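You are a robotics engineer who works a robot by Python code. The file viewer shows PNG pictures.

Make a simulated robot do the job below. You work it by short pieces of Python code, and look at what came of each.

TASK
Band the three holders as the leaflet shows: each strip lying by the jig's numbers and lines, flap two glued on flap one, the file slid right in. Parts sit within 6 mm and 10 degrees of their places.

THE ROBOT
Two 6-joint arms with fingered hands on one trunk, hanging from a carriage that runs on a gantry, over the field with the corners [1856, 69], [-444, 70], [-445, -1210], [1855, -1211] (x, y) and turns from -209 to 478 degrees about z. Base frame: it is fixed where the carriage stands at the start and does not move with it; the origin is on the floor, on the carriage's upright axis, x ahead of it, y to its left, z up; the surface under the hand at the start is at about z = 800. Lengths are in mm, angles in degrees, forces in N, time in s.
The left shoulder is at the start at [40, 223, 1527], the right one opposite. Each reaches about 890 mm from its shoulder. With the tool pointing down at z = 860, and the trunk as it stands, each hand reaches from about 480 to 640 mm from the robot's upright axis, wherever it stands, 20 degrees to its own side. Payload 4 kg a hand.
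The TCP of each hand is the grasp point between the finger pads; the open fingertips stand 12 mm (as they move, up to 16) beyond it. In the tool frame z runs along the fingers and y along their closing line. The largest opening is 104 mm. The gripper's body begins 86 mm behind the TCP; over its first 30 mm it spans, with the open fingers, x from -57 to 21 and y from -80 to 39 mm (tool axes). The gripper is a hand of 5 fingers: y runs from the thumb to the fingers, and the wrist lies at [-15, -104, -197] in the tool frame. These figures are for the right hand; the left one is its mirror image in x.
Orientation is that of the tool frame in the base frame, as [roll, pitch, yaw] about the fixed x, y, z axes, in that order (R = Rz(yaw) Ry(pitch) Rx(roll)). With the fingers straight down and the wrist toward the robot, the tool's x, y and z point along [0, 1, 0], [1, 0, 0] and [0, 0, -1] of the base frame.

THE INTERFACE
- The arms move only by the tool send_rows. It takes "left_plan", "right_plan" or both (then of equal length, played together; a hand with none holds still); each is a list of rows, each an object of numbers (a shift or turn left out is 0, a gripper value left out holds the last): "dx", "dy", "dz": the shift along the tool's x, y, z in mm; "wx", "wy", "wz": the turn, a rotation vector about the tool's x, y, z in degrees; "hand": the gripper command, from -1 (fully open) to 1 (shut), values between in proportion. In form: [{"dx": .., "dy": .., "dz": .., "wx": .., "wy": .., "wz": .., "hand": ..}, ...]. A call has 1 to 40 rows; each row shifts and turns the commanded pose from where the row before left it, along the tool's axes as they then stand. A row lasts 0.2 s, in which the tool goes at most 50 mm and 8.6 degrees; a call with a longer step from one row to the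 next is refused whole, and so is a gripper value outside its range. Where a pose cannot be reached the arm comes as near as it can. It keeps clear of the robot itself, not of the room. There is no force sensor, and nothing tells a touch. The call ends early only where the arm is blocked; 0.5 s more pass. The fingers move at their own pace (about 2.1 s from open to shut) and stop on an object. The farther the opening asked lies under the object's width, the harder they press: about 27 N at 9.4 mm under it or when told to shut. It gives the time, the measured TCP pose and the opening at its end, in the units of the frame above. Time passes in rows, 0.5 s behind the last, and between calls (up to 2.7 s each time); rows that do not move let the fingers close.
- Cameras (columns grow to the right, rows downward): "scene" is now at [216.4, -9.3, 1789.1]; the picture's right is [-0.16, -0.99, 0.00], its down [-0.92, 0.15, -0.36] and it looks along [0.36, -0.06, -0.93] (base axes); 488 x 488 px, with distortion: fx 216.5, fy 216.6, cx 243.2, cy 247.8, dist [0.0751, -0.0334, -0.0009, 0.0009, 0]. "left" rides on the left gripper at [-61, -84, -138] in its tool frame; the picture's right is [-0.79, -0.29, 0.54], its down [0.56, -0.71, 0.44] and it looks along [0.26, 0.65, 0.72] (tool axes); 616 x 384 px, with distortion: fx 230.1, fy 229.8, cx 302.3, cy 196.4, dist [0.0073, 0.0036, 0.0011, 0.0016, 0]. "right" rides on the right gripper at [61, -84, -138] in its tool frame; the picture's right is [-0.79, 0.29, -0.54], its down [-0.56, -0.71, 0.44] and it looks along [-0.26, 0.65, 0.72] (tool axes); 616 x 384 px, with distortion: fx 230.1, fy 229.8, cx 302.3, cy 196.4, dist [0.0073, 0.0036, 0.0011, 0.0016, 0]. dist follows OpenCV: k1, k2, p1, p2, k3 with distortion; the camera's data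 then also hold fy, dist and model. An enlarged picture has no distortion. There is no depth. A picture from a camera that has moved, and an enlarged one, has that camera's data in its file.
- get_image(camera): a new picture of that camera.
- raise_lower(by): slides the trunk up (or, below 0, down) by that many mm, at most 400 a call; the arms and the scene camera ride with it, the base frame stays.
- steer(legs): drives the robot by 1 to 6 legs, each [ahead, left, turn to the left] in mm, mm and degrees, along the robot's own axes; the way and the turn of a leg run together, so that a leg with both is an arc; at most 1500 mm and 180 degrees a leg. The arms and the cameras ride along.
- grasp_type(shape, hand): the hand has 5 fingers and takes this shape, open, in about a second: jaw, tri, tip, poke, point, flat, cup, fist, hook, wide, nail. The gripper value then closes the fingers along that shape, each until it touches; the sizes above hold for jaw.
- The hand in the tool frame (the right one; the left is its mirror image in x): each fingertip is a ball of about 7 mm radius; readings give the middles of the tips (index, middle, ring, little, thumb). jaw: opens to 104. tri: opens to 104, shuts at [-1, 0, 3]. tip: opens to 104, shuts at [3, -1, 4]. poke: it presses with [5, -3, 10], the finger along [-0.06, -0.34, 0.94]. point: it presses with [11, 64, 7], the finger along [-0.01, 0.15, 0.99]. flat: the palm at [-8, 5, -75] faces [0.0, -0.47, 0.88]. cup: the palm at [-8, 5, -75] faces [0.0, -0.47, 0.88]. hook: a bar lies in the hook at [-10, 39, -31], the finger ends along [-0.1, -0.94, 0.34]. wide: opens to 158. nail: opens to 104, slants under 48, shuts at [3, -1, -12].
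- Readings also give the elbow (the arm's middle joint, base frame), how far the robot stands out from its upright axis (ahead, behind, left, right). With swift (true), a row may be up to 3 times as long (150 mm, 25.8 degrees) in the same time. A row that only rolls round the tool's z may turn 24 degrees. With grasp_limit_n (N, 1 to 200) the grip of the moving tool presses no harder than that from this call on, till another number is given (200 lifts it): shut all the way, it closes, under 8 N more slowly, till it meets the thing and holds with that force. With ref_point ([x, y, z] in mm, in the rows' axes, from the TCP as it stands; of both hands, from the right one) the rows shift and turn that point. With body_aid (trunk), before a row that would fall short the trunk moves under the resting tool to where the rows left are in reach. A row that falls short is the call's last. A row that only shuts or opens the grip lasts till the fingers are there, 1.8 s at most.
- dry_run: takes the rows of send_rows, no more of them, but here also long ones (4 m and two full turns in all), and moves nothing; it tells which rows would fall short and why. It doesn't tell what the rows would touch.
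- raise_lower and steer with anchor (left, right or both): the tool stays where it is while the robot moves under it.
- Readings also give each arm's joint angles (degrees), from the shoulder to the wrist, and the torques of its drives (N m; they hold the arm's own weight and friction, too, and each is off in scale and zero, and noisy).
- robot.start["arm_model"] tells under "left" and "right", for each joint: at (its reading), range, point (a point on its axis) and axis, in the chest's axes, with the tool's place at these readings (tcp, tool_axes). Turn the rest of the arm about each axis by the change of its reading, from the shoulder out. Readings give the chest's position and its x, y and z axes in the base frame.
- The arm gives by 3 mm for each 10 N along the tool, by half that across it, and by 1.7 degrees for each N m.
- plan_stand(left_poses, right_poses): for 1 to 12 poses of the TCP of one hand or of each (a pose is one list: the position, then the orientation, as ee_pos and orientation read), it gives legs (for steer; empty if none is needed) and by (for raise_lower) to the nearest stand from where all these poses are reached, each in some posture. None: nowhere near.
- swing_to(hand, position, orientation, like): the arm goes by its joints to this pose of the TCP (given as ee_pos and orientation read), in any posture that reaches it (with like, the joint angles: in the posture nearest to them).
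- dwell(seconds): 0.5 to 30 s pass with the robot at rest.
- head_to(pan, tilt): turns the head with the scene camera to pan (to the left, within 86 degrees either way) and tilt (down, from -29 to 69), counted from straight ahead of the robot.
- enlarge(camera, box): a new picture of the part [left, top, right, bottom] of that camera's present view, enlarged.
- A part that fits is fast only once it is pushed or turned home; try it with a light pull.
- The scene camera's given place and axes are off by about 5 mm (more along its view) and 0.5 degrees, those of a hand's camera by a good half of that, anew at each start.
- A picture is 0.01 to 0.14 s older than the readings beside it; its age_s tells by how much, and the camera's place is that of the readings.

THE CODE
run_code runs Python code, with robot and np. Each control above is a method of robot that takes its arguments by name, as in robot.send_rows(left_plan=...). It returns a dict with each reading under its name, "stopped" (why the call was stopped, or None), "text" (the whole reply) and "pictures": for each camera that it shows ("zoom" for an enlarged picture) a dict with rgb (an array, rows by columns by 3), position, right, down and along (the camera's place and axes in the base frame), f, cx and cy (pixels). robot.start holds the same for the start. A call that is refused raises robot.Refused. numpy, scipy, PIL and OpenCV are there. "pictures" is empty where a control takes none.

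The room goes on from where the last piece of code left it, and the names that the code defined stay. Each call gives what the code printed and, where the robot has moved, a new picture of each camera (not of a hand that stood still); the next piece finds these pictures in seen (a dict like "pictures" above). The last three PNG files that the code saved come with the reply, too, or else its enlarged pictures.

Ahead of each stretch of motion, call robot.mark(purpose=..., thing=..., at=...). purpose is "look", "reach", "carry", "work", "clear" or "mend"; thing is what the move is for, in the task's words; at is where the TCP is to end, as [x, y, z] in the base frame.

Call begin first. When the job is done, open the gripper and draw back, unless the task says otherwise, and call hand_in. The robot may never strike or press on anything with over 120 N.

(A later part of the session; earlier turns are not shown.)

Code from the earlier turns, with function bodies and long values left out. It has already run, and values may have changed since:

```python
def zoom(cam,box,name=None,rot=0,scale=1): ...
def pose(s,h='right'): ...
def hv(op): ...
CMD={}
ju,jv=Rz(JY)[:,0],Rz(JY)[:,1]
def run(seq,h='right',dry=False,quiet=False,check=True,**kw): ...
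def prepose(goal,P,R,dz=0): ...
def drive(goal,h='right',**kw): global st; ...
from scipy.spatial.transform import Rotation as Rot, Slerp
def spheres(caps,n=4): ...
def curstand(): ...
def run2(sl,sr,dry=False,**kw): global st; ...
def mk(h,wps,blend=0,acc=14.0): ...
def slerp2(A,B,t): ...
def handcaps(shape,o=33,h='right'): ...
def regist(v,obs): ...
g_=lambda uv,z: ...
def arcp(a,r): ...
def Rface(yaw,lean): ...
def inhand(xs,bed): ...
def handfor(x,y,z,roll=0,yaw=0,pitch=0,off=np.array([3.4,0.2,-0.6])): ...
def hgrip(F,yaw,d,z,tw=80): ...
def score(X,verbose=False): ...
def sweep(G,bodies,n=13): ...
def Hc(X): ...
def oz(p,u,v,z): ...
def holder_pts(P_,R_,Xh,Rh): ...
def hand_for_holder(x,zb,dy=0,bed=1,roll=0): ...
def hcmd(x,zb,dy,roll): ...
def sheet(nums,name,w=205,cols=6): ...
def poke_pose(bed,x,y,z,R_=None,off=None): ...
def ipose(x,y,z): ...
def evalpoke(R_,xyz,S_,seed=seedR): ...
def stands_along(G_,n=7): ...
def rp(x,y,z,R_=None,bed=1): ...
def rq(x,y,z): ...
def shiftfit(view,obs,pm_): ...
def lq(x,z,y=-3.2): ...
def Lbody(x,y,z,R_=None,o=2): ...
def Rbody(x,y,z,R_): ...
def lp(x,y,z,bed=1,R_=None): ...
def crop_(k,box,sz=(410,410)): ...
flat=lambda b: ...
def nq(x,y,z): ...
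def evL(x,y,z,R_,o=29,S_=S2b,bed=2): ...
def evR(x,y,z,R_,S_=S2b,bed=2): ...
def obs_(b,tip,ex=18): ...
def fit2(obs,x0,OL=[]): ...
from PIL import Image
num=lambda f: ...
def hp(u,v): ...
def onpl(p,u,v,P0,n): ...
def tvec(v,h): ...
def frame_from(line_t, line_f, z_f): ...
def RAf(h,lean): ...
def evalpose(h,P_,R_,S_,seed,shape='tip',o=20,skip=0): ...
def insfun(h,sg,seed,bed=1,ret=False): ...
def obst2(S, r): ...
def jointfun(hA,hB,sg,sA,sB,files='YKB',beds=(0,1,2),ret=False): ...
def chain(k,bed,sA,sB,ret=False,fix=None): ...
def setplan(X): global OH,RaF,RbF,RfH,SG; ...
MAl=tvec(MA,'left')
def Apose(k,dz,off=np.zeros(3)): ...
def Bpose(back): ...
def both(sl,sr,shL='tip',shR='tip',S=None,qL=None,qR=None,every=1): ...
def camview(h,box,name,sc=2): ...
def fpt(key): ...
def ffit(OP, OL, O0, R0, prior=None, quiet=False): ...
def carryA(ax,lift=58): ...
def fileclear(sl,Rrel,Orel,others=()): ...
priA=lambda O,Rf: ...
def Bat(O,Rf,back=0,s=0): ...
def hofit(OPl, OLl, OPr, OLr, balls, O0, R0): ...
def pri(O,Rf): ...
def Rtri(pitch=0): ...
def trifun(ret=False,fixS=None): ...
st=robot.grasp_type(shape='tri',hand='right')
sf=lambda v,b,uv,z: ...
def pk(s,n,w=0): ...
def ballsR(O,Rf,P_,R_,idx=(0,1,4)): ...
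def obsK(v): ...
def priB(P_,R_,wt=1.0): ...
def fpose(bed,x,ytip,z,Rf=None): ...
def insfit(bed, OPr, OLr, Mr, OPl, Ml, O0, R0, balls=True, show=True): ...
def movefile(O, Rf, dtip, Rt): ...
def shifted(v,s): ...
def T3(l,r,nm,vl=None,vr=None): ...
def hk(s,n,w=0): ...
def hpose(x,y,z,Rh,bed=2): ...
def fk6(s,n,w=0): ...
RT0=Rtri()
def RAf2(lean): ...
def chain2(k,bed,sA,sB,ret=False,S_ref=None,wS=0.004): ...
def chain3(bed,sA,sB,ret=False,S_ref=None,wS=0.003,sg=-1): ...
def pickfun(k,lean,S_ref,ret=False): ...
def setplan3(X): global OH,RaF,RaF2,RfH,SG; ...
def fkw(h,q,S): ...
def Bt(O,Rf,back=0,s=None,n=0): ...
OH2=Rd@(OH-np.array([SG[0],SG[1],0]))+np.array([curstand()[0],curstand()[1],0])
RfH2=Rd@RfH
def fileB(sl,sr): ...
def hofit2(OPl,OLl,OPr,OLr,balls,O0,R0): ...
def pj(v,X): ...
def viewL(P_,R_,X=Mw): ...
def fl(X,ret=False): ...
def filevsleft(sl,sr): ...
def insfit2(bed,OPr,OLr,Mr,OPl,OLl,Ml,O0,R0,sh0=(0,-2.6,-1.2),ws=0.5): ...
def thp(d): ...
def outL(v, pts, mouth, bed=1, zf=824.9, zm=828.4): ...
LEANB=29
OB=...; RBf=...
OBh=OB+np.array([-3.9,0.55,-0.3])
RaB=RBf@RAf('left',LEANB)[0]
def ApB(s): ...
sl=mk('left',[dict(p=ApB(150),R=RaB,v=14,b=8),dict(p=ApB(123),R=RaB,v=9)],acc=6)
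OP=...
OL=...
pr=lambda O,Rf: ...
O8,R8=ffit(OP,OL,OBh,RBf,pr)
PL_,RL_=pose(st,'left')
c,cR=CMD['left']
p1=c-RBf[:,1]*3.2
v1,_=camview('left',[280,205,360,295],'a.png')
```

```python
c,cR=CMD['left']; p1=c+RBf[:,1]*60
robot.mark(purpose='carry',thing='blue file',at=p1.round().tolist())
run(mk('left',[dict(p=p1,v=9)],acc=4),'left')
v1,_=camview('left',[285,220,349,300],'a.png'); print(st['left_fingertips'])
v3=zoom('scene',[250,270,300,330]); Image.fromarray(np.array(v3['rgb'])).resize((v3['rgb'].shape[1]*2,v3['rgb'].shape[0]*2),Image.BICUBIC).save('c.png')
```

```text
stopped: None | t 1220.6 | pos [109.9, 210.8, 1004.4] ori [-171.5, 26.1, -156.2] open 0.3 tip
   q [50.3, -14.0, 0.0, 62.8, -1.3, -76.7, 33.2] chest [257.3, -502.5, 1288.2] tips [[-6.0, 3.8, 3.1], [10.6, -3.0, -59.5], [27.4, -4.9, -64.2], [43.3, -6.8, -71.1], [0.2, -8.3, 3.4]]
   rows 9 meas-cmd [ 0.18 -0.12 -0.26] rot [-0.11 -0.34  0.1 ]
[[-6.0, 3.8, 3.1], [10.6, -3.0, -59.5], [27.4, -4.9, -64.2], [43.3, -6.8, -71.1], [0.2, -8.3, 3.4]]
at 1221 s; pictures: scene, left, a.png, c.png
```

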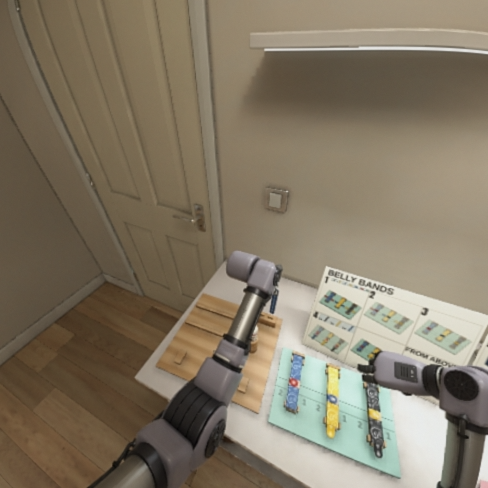

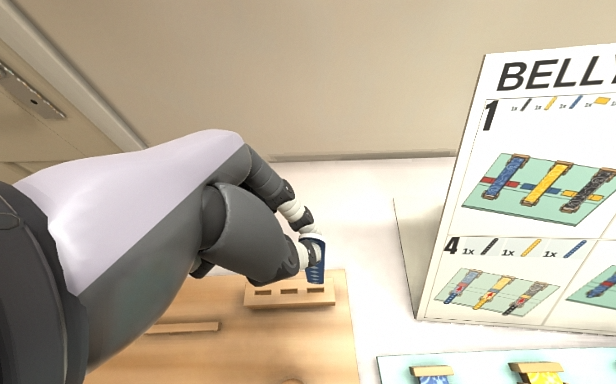

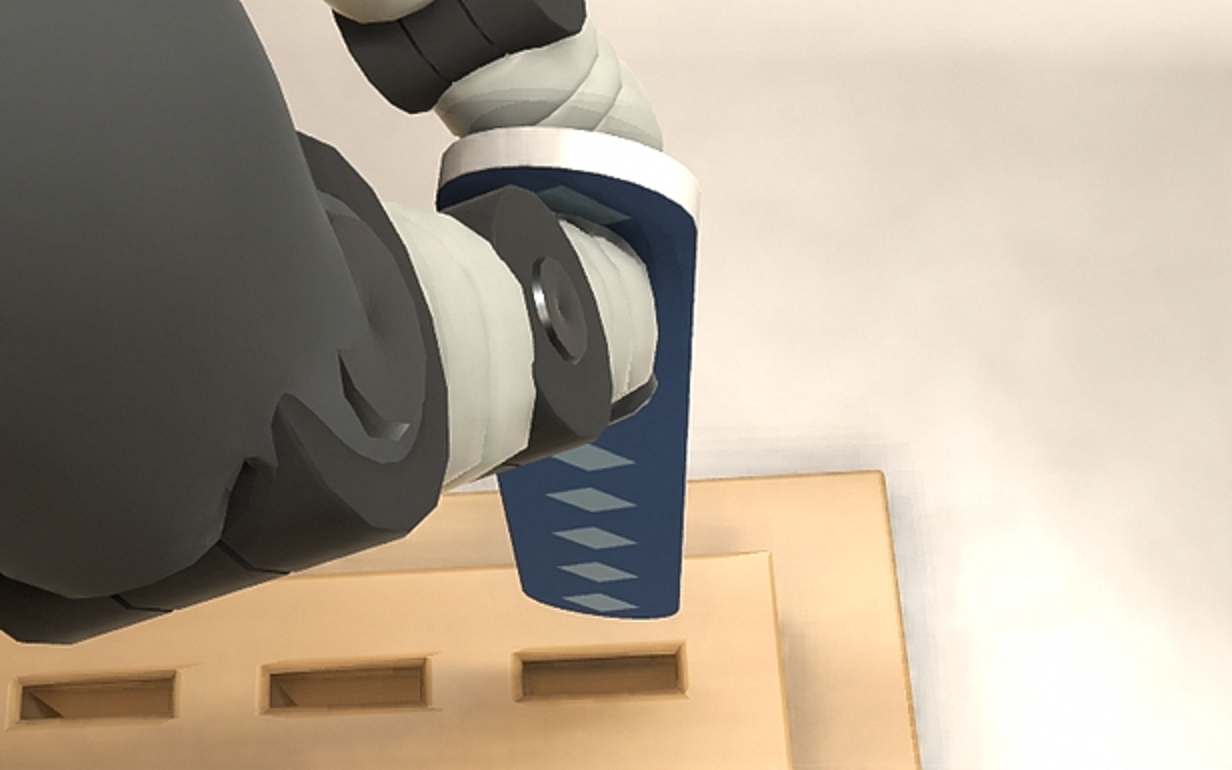

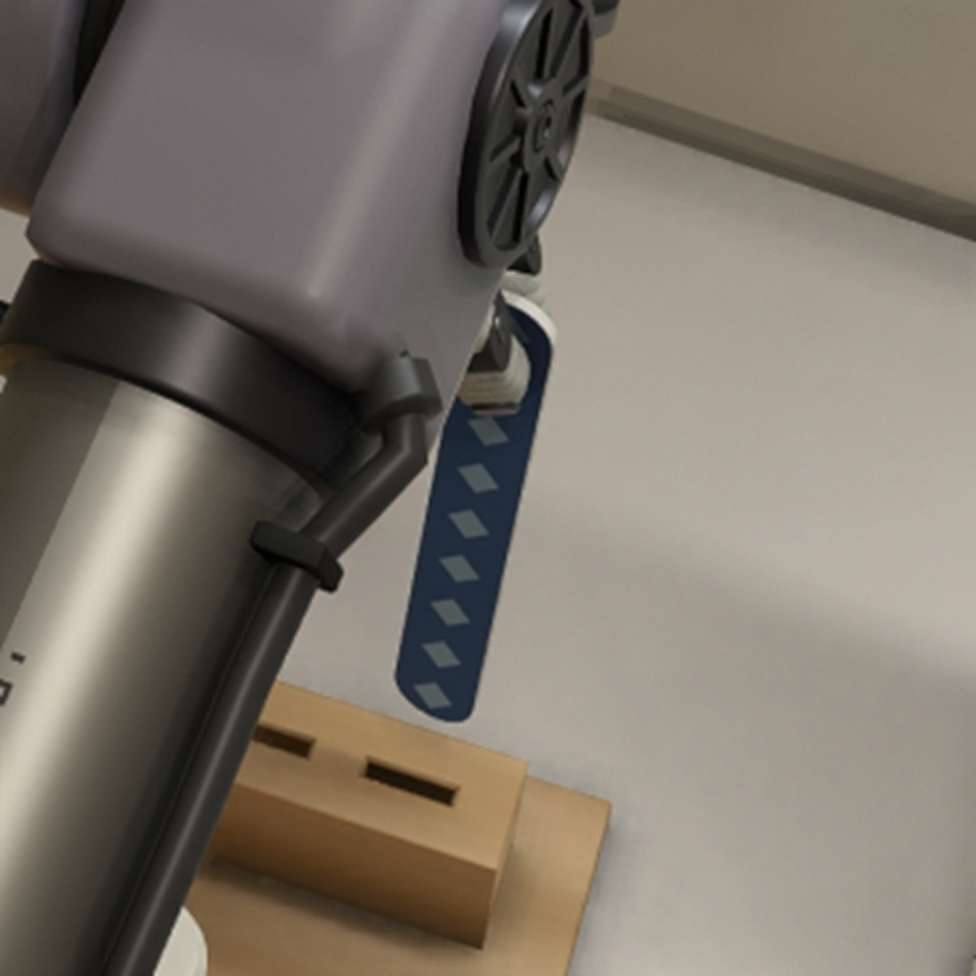

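```python
OP=[(v1,uv,k) for uv,k in [((562,598),'D9l'),((639,607),'D9r'),((557,566),'D8l'),((638,576),'D8r'),((552,532),'D7l'),((637,544),'D7r'),((545,493),'D6l'),((637,505),'D6r'),((636,463),'D5r'),((631,217),'D1r'),((566,186),'D1t')]]
OL=[(v1,(498,480),(-10,1.5)),(v1,(520,580),(-10,1.5)),(v1,(695,250),(10,1.5)),(v1,(681,590),(10,1.5)),(v1,(438,205),(-10,1.5))]
PL_,RL_=pose(st,'left'); TL=np.array(st['left_fingertips'])
pr=lambda O,Rf: [0.3*(Rf.T@(PL_+RL_@(TL[0]+TL[4])/2-O))[2]]
O9,R9=ffit(OP,OL,OBh+RBf[:,1]*60,RBf,pr)
print([(R9.T@(PL_+RL_@TL[i]-O9)).round(1) for i in (0,4)])
RrelA=RL_.T@R9; OrelA=RL_.T@(O9-PL_); print(RrelA,OrelA)
S0_=np.array([303.3,-708,113.4,1288.4]); S0_[:2]-=110*ju[:2]; print(S0_)
OH3=OH2-110*ju; RfH3=RfH2.copy()
RH=RfH3@RrelA.T; PH=OH3-RH@OrelA; print('left HO',PH,Rot.from_matrix(RH).as_euler('xyz',degrees=True))
PHp,RHp=prepose(S0_,PH,RH); print('same, seen from here',PHp)
c,cR=CMD['left']
sl=mk('left',[dict(p=c+np.array([5,-5,92]),R=slerp2(cR,RHp,0.22),v=20,w=4)],acc=7)
A,B=both(sl,[],'tip','tri',every=3)
print(fileclear(sl,RrelA,OrelA))
Fs=np.array([sl[-1][0]+sl[-1][1]@(OrelA+RrelA@np.array([w,s,0])) for s in np.linspace(-12,132,13) for w in (-8,8)]); print(Fs[0],Fs[-1])
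print(sweep(S0_,[A,B,(Fs,np.full(len(Fs),3.))]))
```

```text
dO (file frame) [ 0.  -2.  -1.5] drot (w,a,n) [ 0.7 -9.1  0.2] rms 0.10 max 0.43
[array([  0.8, 122.5,  -5.3]), array([  1.4, 121.2,   8.2])]
[[-0.76 -0.46  0.45]
 [-0.43 -0.15 -0.89]
 [ 0.48 -0.87 -0.09]] [ 53.56  17.81 109.41]
[ 193.79 -718.42  113.4  1288.4 ]
left HO [-119.67  -37.33 1113.21] [-121.78   33.25  -73.18]
same, seen from here [ 173.75  244.92 1113.21]
0 cl 280.2 q 13 6 [ 51. -14.  63.  -1. -78.  34.] [  30.   10.   95.   48. -102.  -82.] ob 41.0 72.0
3 cl 283.8 q 15 6 [ 54. -14.  66.   0. -85.  41.] [  30.   10.   95.   48. -102.  -82.] ob 92.0 72.0
6 cl 286.2 q 16 6 [ 57. -14.  68.   2. -90.  46.] [  30.   10.   95.   48. -102.  -82.] ob 99.0 72.0
[55, 69, 87, 89, 84, 81, 79]
[126.88 199.25 962.25] [ 125.14  207.85 1106.87]
[[ 99 128 131 137 147 163 184 200 219 241 265 269 270]
 [ 72  79  72  73  74  77  86  97  97 101 102 107 116]
 [ -1  18  39  41  41  55  78 106 136 141 141 141 143]]
at 1221 s; pictures: none, as the robot has not moved
```

```python
robot.mark(purpose='carry',thing='blue file',at=PH.round().tolist())
run(sl,'left')
drive(S0_)
print(curstand(),st['left_fingertips'])
v1,_=camview('left',[285,220,349,300],'a.png')
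SB=22
cL,RL0=CMD['left']; cR_,RR0=CMD['right']
Pb,Rb=Bt(OH3,RfH3,38,s=22)
sl=mk('left',[dict(p=PH,R=RH,v=22,w=5)],acc=7)
sr=mk('right',[dict(p=(cR_+Pb)/2+np.array([25,15,10]),R=slerp2(RR0,Rb,0.55),v=26,w=6,b=60),dict(p=Pb,R=Rb,g=hv(34),v=20,w=5)],acc=7)
print(len(sl),len(sr))
_=both(sl,sr,'tip','tri',every=2)
def filevsright(sl,sr,o=34):
    out=[]; S0,r0=spheres(handcaps('tri',o,'right'),3)
    for k in range(max(len(sl),len(sr))):
        a=sl[min(k,len(sl)-1)]; b=sr[min(k,len(sr)-1)]; F=np.array([a[0]+a[1]@(OrelA+RrelA@np.array([w,s,0])) for s in np.linspace(-12,132,25) for w in (-8,8)])
        out.append(round((np.linalg.norm((b[0]+S0@b[1].T)[:,None]-F[None],axis=2)-r0[:,None]-2).min()))
    return out
print(filevsright(sl,sr))
```

```text
stopped: None | t 1222.3 | pos [115.1, 203.6, 1095.0] ori [-162.7, 31.6, -143.9] open 0.3 tip
   q [56.5, -13.8, 0.0, 68.7, 1.6, -90.3, 46.3] chest [257.3, -502.5, 1288.2] tips [[-6.0, 3.8, 3.1], [10.5, -2.1, -59.9], [27.4, -4.9, -64.2], [43.3, -6.8, -71.1], [0.2, -8.3, 3.4]]
   rows 7 meas-cmd [ 0.38 -2.32 -1.66] rot [ 0.08 -0.06 -0.04]
base [ 196.9 -723.   113.9] None
[ 194.8 -724.5  113.9 1287.3] [[-6.0, 3.8, 3.1], [10.5, -2.1, -59.9], [27.4, -4.9, -64.2], [43.3, -6.8, -71.1], [0.2, -8.3, 3.4]]
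12 15
0 cl 281.5 q 17 6 [ 57. -14.  68.   2. -90.  48.] [  31.   10.   95.   48. -102.  -84.] ob 270.0 119.0
2 cl 256.1 q 16 6 [ 58. -14.  65.   4. -90.  55.] [  32.    7.   95.   45. -102.  -91.] ob 272.0 131.0
4 cl 222.3 q 16 6 [ 60. -14.  62.   6. -89.  65.] [  35.    5.   94.   43. -102. -102.] ob 273.0 142.0
6 cl 184.9 q 15 7 [ 61. -14.  59.   8. -88.  74.] [  38.    1.   93.   40. -101. -113.] ob 269.0 134.0
8 cl 151.1 q 12 8 [ 63. -15.  56.  10. -86.  83.] [  40.   -2.   91.   37. -100. -122.] ob 266.0 137.0
10 cl 119.0 q 10 10 [ 63. -15.  54.  12. -85.  89.] [  42.   -6.   88.   34.  -98. -131.] ob 265.0 151.0
12 cl 92.6 q 10 13 [ 63. -15.  54.  12. -84.  91.] [  44.   -9.   84.   32.  -95. -140.] ob 264.0 173.0
14 cl 80.6 q 10 14 [ 63. -15.  54.  12. -84.  91.] [  46.  -11.   82.   31.  -94. -144.] ob 264.0 186.0
[256, 242, 223, 201, 178, 155, 130, 107, 85, 68, 55, 46, 38, 33, 31]
at 1224 s; pictures: scene, right, left, a.png
```

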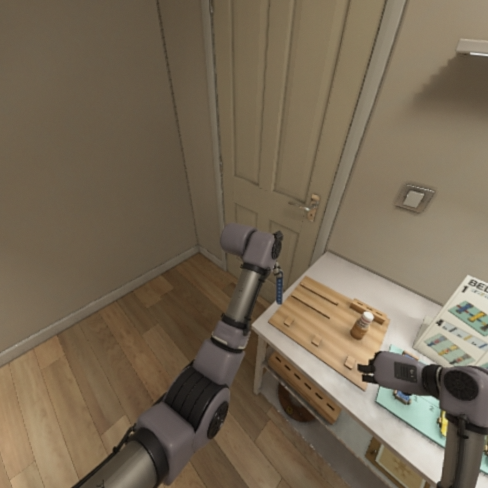

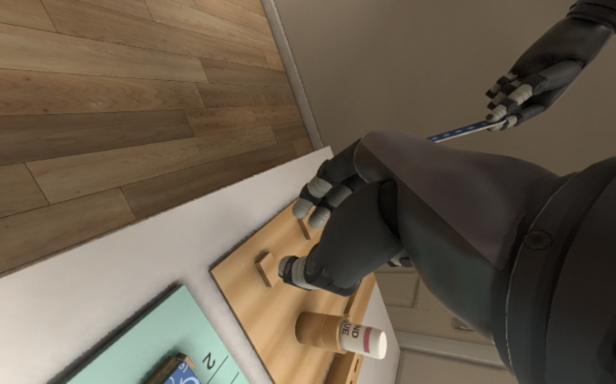

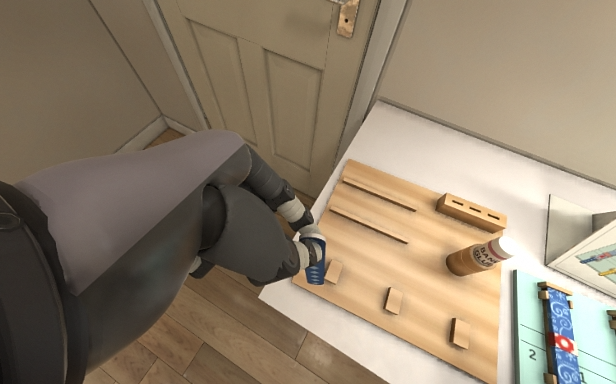

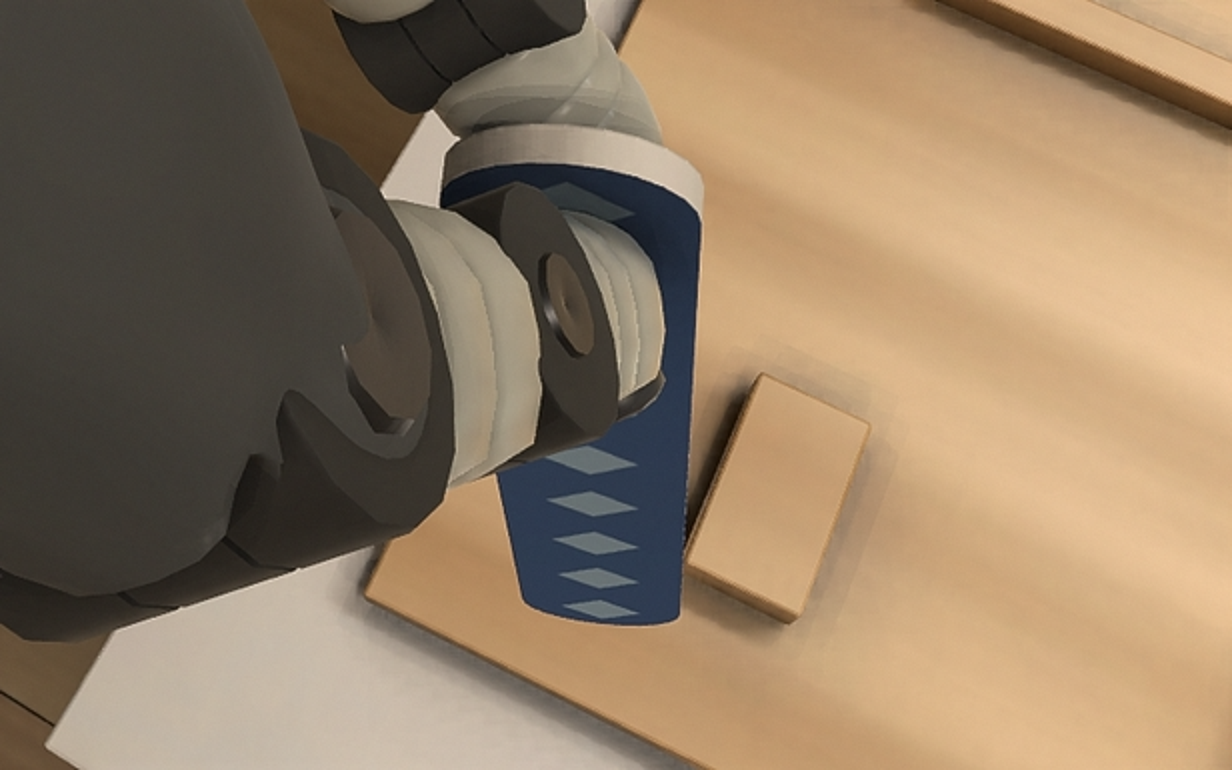

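```python
robot.mark(purpose='reach',thing='blue file',at=Pb.round().tolist())
run2(sl,sr)
v1,_=camview('left',[270,210,366,330],'a.png')
v2,_=camview('right',[230,185,390,325],'b.png')
```

```text
left [-118.3, -38.2, 1114.0] meas-cmd [ 1.4 -0.9  0.8] open 0.3 tq [23.67, -2.94, -0.05, 7.49, -0.51, 0.68, -0.07]
right [-29.5, -47.7, 1057.1] meas-cmd [-2.4  0.8  0.9] open 35.3 tq [17.51, -2.84, 0.1, 5.29, 0.01, 0.48, 0.22]
at 1228 s; pictures: scene, right, left, a.png, b.png
```

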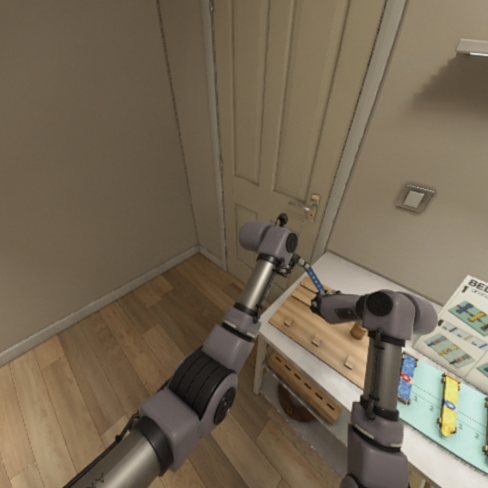

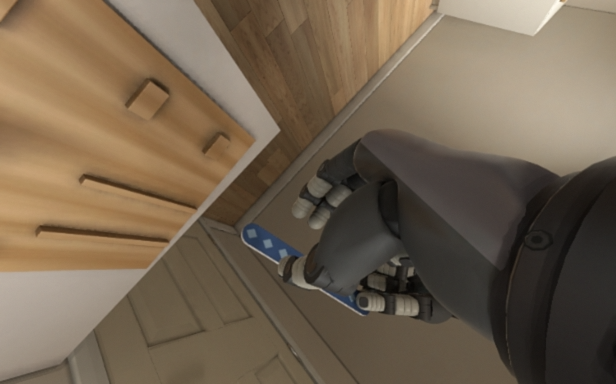

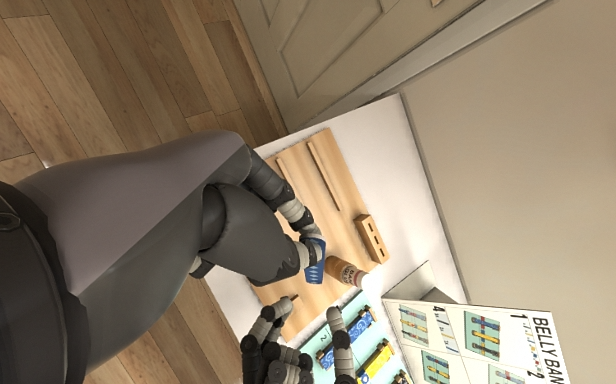

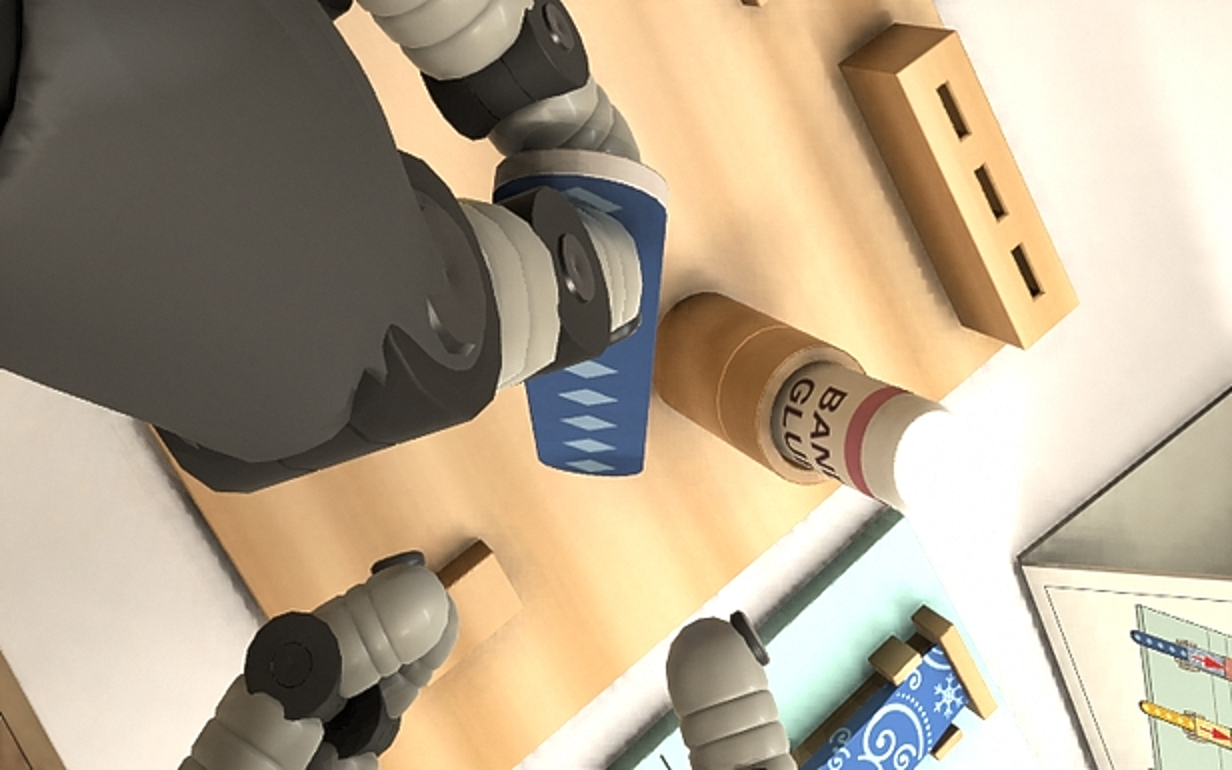

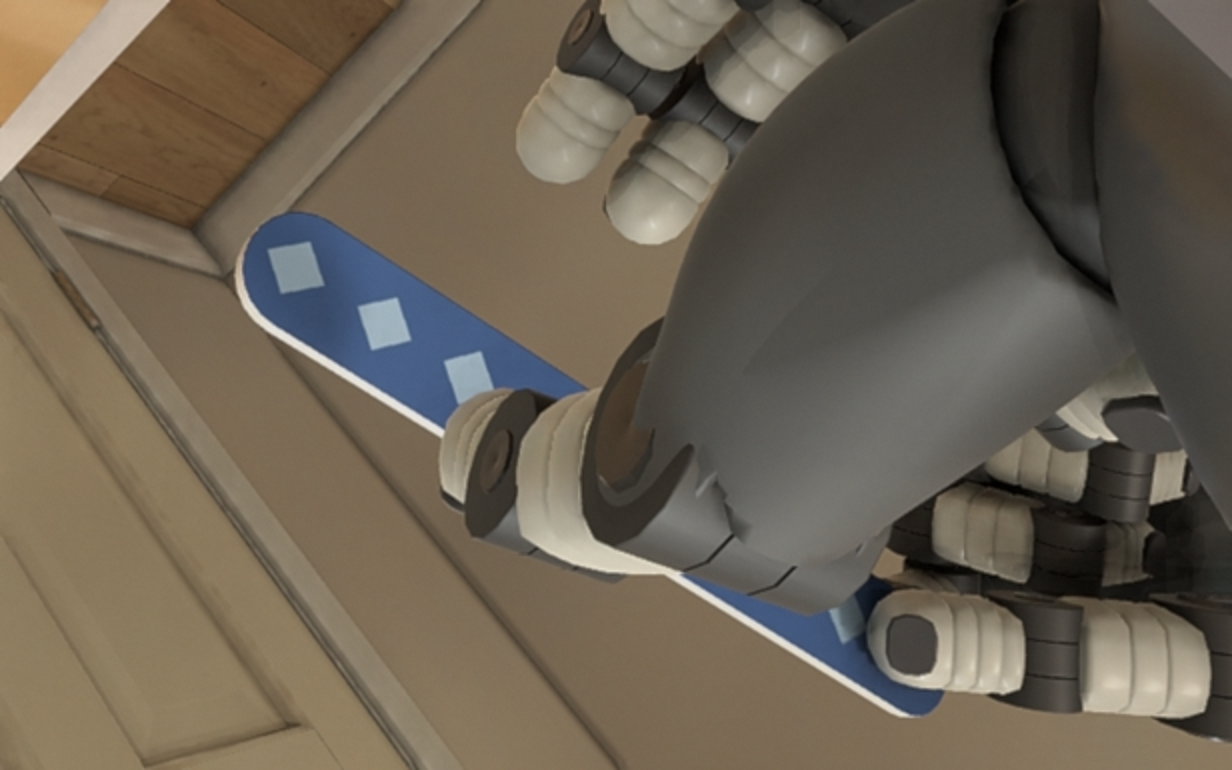

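```python
OPr=[(v2,uv,k) for uv,k in [((296,268),'D9'),((267,250),'D9b'),((310,241),'D9l'),((325,286),'D9t'),((281,294),'D9r'),((385,324),'D8'),((357,306),'D8b'),((398,297),'D8l'),((412,340),'D8t'),((371,350),'D8r'),((443,360),'D7b'),((481,350),'D7l'),((843,644),'D2r'),((865,629),'D2t')]]
OLr=[(v2,uv,k) for uv,k in [((340,228),(-10,1.5)),((580,382),(-10,1.5)),((300,340),(10,1.5)),((440,427),(10,1.5)),((690,579),(10,1.5)),((890,699),(10,1.5))]]
O1,R1=ffit(OPr,OLr,OH3,RfH3)
PL_,RL_=pose(st,'left'); PR_,RR_=pose(st,'right')
print('right balls',ballsR(O1,R1,PR_,RR_),'rot err',np.degrees(Rot.from_matrix(R1.T@RR_@RT0.T).as_rotvec()))
OPl=[(v1,uv,k) for uv,k in [((563,463),'D9l'),((615,467),'D9r'),((562,443),'D8l'),((616,448),'D8r'),((561,420),'D7l'),((616,425),'D7r'),((559,395),'D6l'),((617,400),'D6r'),((617,372),'D5r'),((622,207),'D1r')]]
OLl=[(v1,(526,385),(-10,1.5)),(v1,(537,455),(-10,1.5)),(v1,(665,225),(10,1.5)),(v1,(644,462),(10,1.5))]
O2,R2,mid=hofit2(OPl,OLl,OPr,OLr,[(v1,(716,665),4),(v1,(403,608),0)],O1,R1)
```

```text
dO (file frame) [0.6 2.9 3.2] drot (w,a,n) [-0.5 -1.5 -0.4] rms 0.18 max 0.52
right balls [[-24.7  12.   33.5]
 [-24.3  30.1  33.4]
 [ 25.1  21.   32.4]] rot err [0.41 1.6  0.41]
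shift [ 1.  -0.  -3.3] rms 0.24 balls [[-25.8, 12.1, 32.9], [-25.3, 30.2, 32.7], [24.0, 21.2, 33.5]] mid [-1.  21.  33.6] rot err [ 0.1 -0.5  0.6]
at 1228 s; pictures: none, as the robot has not moved
```

```python
R1m=Rot.from_matrix([R1,R2]).mean().as_matrix(); O1m=(O1+O2)/2
offm=pose(st,'right')[0]-CMD['right'][0]; dRm=pose(st,'right')[1]@CMD['right'][1].T
Pt,Rt_=Bt(O1m,R1m,0,s=22,n=-1.2); Pm,_=Bt(O1m,R1m,15,s=22,n=-1.2)
Rc=dRm.T@Rt_
seq=mk('right',[dict(p=Pm-offm,R=Rc,g=hv(30),v=14),dict(p=Pt-offm,R=Rc,g=hv(28),v=8)],blend=5,acc=6)
robot.mark(purpose='reach',thing='blue file',at=Pt.round().tolist())
run(seq,'right')
v1,_=camview('left',[285,228,355,298],'a.png')
v2,_=camview('right',[230,185,390,325],'b.png')
```

```text
stopped: None | t 1229.8 | pos [-51.9, -24.6, 1040.8] ori [-129.0, 48.4, 10.7] open 27.1 tri
   q [49.5, -11.0, 0.0, 70.5, 30.1, -86.4, -146.6] chest [194.7, -725.0, 1287.3] tips [[7.1, 21.6, 4.0], [-10.1, 20.9, 4.3], [-26.1, -7.2, -55.2], [-42.3, -10.0, -61.2], [-0.4, -22.6, 3.5]]
   rows 5 meas-cmd [-3.22  0.45 -1.72] rot [ 0.2   0.05 -0.13]
at 1230 s; pictures: scene, right, a.png, b.png
```

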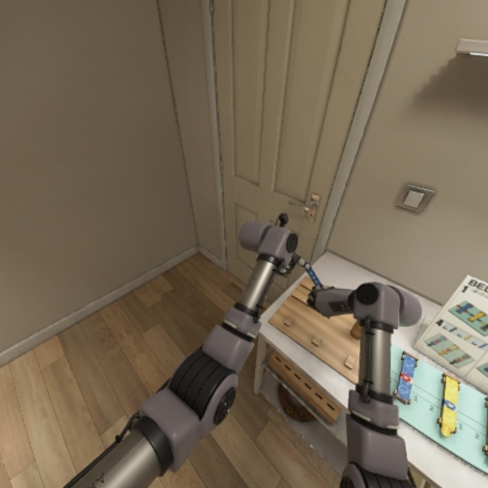

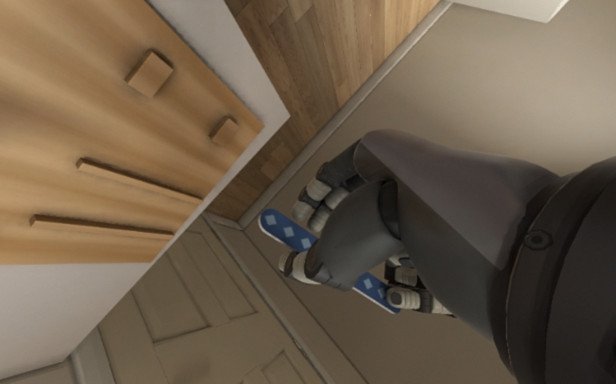

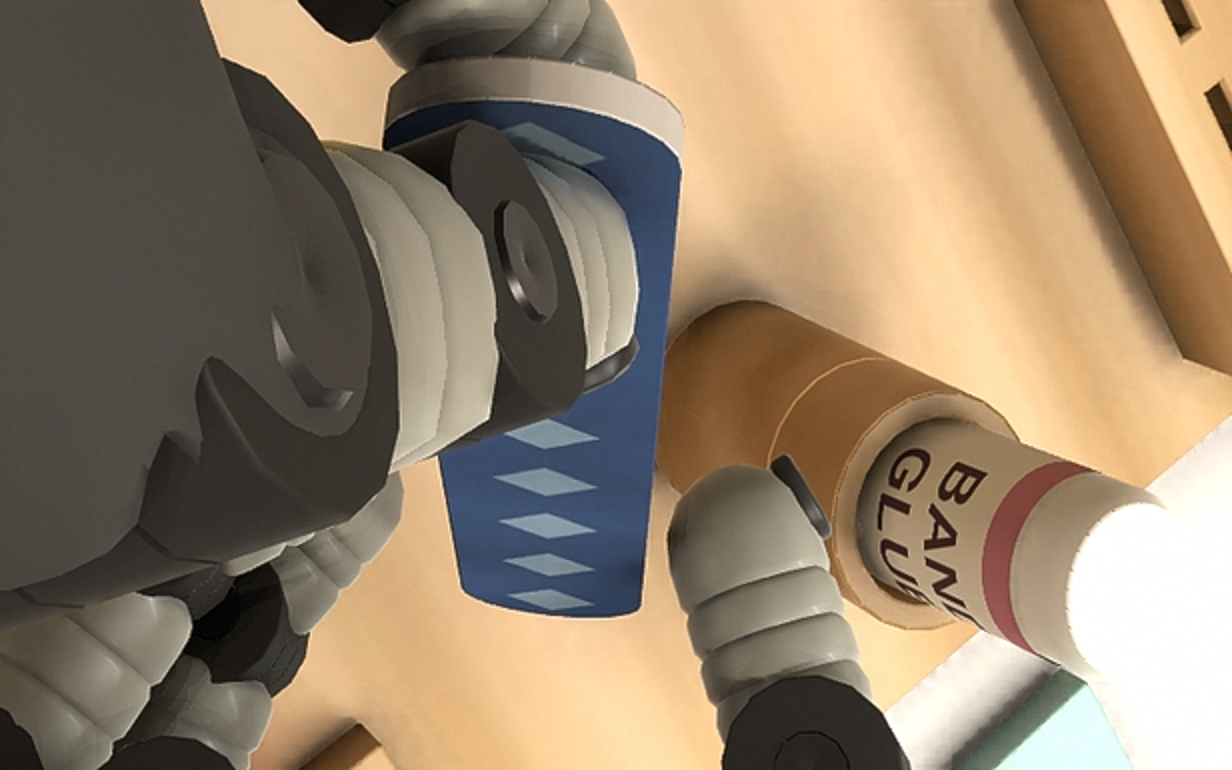

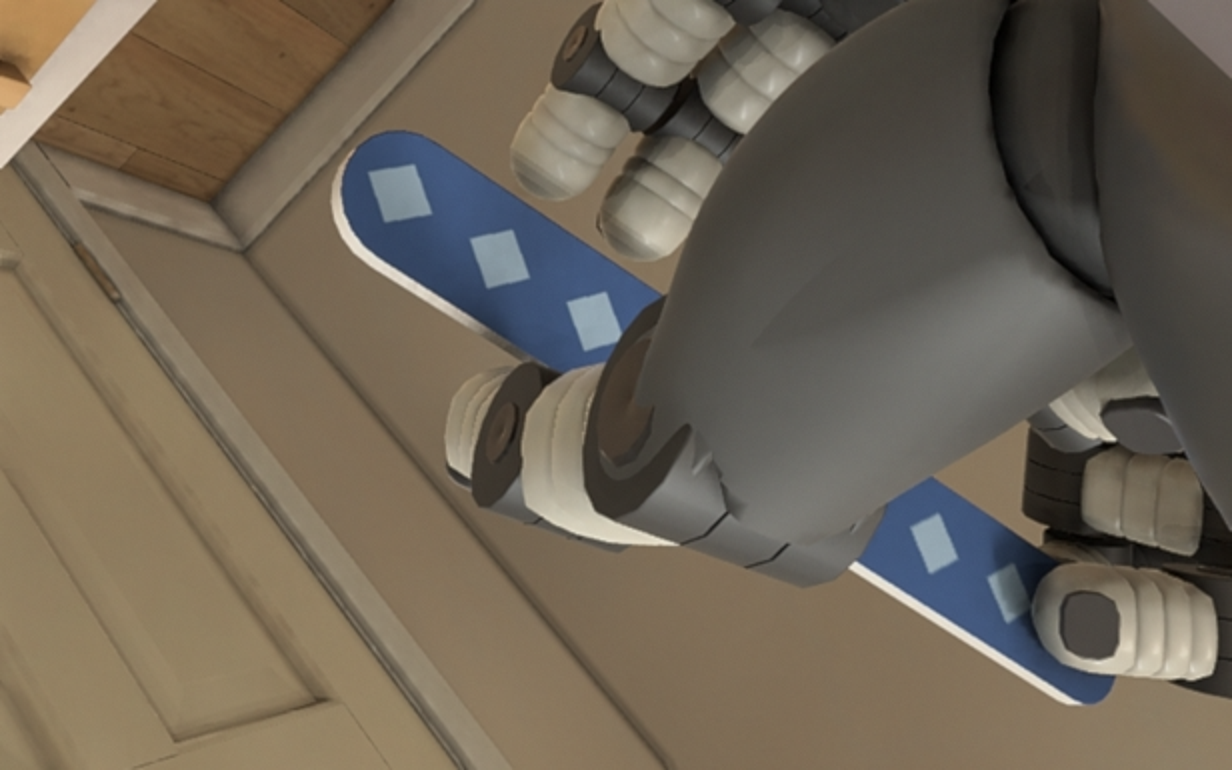

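```python
OPr=[(v2,uv,k) for uv,k in [((400,193),'D9'),((367,171),'D9b'),((415,164),'D9l'),((432,214),'D9t'),((384,223),'D9r'),((500,259),'D8'),((470,237),'D8b'),((513,229),'D8l'),((530,279),'D8t'),((486,289),'D8r'),((566,301),'D7b'),((607,291),'D7l'),((623,340),'D7t'),((583,352),'D7r'),((909,528),'D3b'),((939,512),'D3l'),((958,558),'D3t'),((929,574),'D3r'),((987,578),'D2b'),((1013,562),'D2l'),((1008,623),'D2r')]]
OLr=[(v2,uv,k) for uv,k in [((450,154),(-10,1.5)),((660,294),(-10,1.5)),((940,483),(-10,1.5)),((1030,543),(-10,1.5)),((400,270),(10,1.5)),((530,355),(10,1.5)),((865,566),(10,1.5)),((1060,688),(10,1.5))]]
O3,R3=ffit(OPr,OLr,O1m,R1m)
PR_,RR_=pose(st,'right'); print('right balls',ballsR(O3,R3,PR_,RR_),'rot err',np.degrees(Rot.from_matrix(R3.T@RR_@RT0.T).as_rotvec()))
OPl=[(v1,uv,k) for uv,k in [((506,595),'D9l'),((594,603),'D9r'),((502,561),'D8l'),((595,570),'D8r'),((498,521),'D7l'),((596,530),'D7r'),((494,477),'D6l'),((597,487),'D6r'),((599,438),'D5r'),((607,160),'D1r'),((530,121),'D1t')]]
OLl=[(v1,(440,462),(-10,1.5)),(v1,(461,580),(-10,1.5)),(v1,(679,200),(10,1.5)),(v1,(642,595),(10,1.5))]
O4,R4,mid=hofit2(OPl,OLl,OPr,OLr,[(v1,(745,542),4),(v1,(335,495),1)],O3,R3)
O4,R4,mid=hofit2(OPl,OLl,OPr,OLr,[(v1,(745,542),4)],O3,R3)
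```

```text
dO (file frame) [-0.4  0.3 -0.8] drot (w,a,n) [ 0.2 -0.3 -0.1] rms 0.15 max 0.39
right balls [[-23.6  12.7  -2.5]
 [-23.   29.9  -2.8]
 [ 20.5  20.3  -2. ]] rot err [-0.02 -0.09  0.17]
shift [ 3.2 -0.3 -2.8] rms 0.27 balls [[-22.9, 12.1, -2.1], [-22.3, 29.3, -2.4], [21.2, 19.9, -0.3]] mid [-0.9 19.9 -0.8] rot err [-0.2 -1.6  0.3]
shift [ 2.3  0.1 -3.7] rms 0.16 balls [[-23.5, 12.7, -2.9], [-22.9, 29.9, -3.2], [20.6, 20.3, -1.5]] mid [-1.5 20.3 -1.8] rot err [ 0.  -1.2  0.2]
at 1230 s; pictures: none, as the robot has not moved
```

```python
c,cR=CMD['right']; p1=c+R3@np.array([1.1,0.5,0.6])
robot.mark(purpose='reach',thing='blue file',at=p1.round().tolist())
seq=[(p1,cR,hv(24.5)),(p1,cR,hv(21.3)),(p1,cR,hv(18)),(p1,cR,hv(14.5))]
run(seq,'right')
v1,_=camview('left',[285,228,355,298],'a.png')
v2,_=camview('right',[230,185,390,325],'b.png')
print(st['right_fingertips'],st['right_opening'],st['left_fingertips'])
```

```text
stopped: None | t 1231.5 | pos [-50.4, -24.3, 1041.8] ori [-129.0, 48.4, 10.7] open 19.4 tri
   q [49.6, -10.9, 0.0, 70.5, 30.2, -86.5, -146.6] chest [194.7, -725.0, 1287.3] tips [[7.0, 17.9, 4.1], [-9.8, 16.1, 3.7], [-25.3, -6.8, -61.6], [-41.9, -8.4, -66.4], [-0.5, -15.4, 3.2]]
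   rows 4 meas-cmd [-2.26  0.42 -1.91] rot [ 0.2   0.05 -0.13]
[[7.0, 17.9, 4.1], [-9.8, 16.1, 3.7], [-25.3, -6.8, -61.6], [-41.9, -8.4, -66.4], [-0.5, -15.4, 3.2]] 19.4 [[-6.0, 3.8, 3.1], [10.5, -2.1, -59.9], [27.4, -4.9, -64.2], [43.3, -6.8, -71.1], [0.2, -8.3, 3.4]]
at 1231 s; pictures: scene, right, a.png, b.png
```

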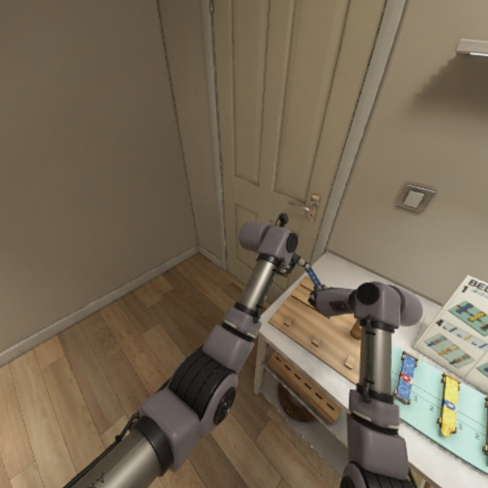

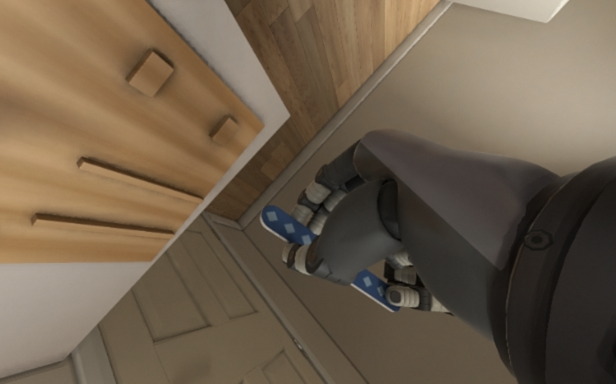

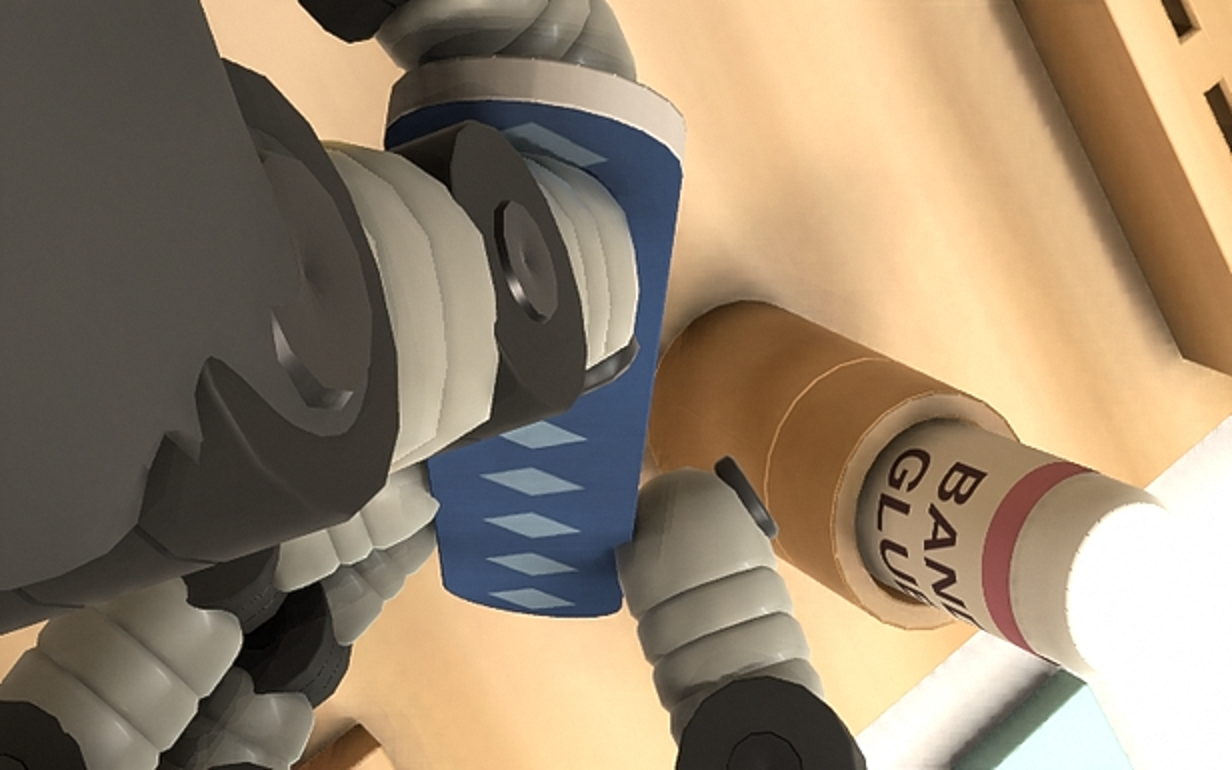

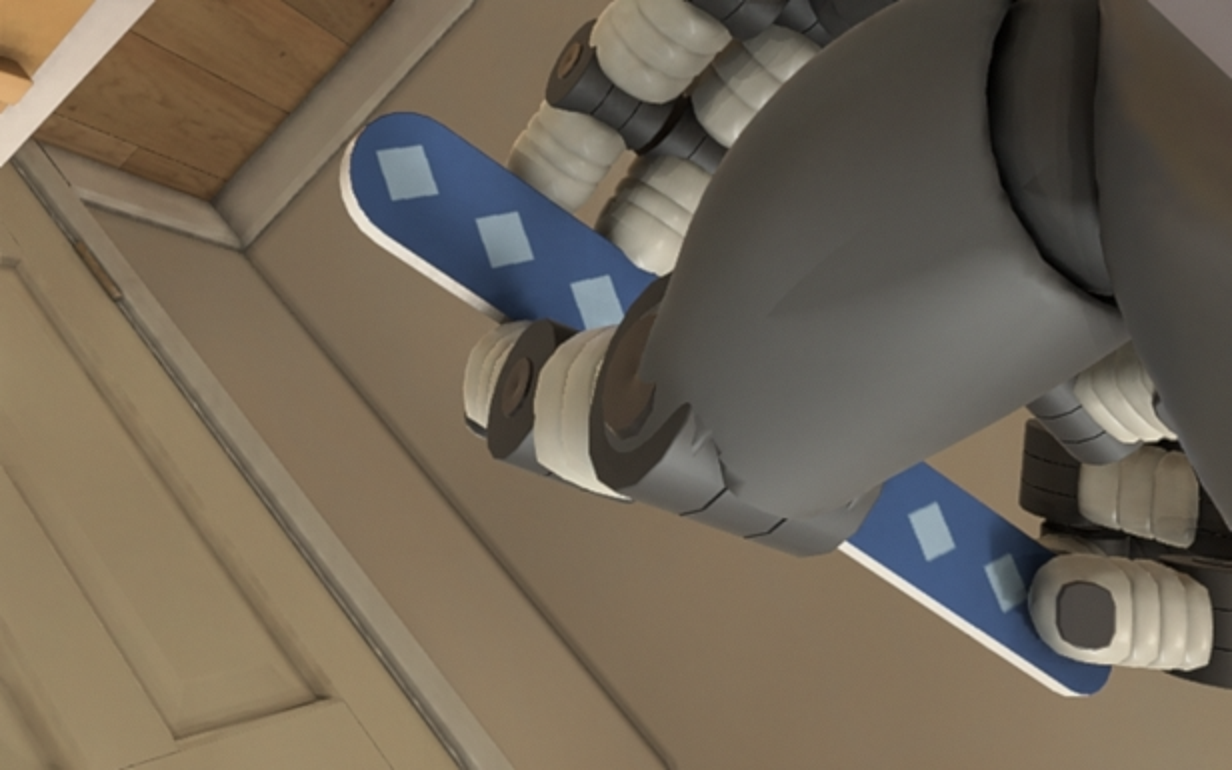

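```python
c,cR=CMD['left']
robot.mark(purpose='clear',thing='blue file',at=c.round().tolist())
run([(c,cR,hv(4)),(c,cR,hv(8)),(c,cR,hv(13)),(c,cR,hv(17))],'left')
v1,_=camview('left',[285,222,355,292],'a.png')
v2,_=camview('right',[230,185,390,325],'b.png')
print(st['right_fingertips'],st['right_opening'],st['left_fingertips'],st['left_opening'])
```

```text
stopped: None | t 1233.4 | pos [-118.2, -38.2, 1114.0] ori [-121.6, 33.4, -73.2] open 18.5 tip
   q [63.2, -15.3, 0.0, 54.4, 12.3, -84.3, 90.5] chest [194.7, -725.0, 1287.3] tips [[-6.7, 14.8, 3.5], [9.9, -3.4, -46.8], [25.8, -7.1, -54.8], [41.6, -10.3, -61.8], [-0.2, -16.1, 3.3]]
   rows 4 meas-cmd [ 1.47 -0.87  0.79] rot [ 0.18 -0.1  -0.12]
[[7.4, 17.7, 2.7], [-9.8, 16.1, 3.7], [-26.7, -6.2, -61.9], [-41.6, -7.8, -68.2], [-0.5, -15.4, 3.2]] 19.5 [[-6.7, 14.8, 3.5], [9.9, -3.4, -46.8], [25.8, -7.1, -54.8], [41.6, -10.3, -61.8], [-0.2, -16.1, 3.3]] 18.5
at 1233 s; pictures: scene, left, a.png, b.png
```

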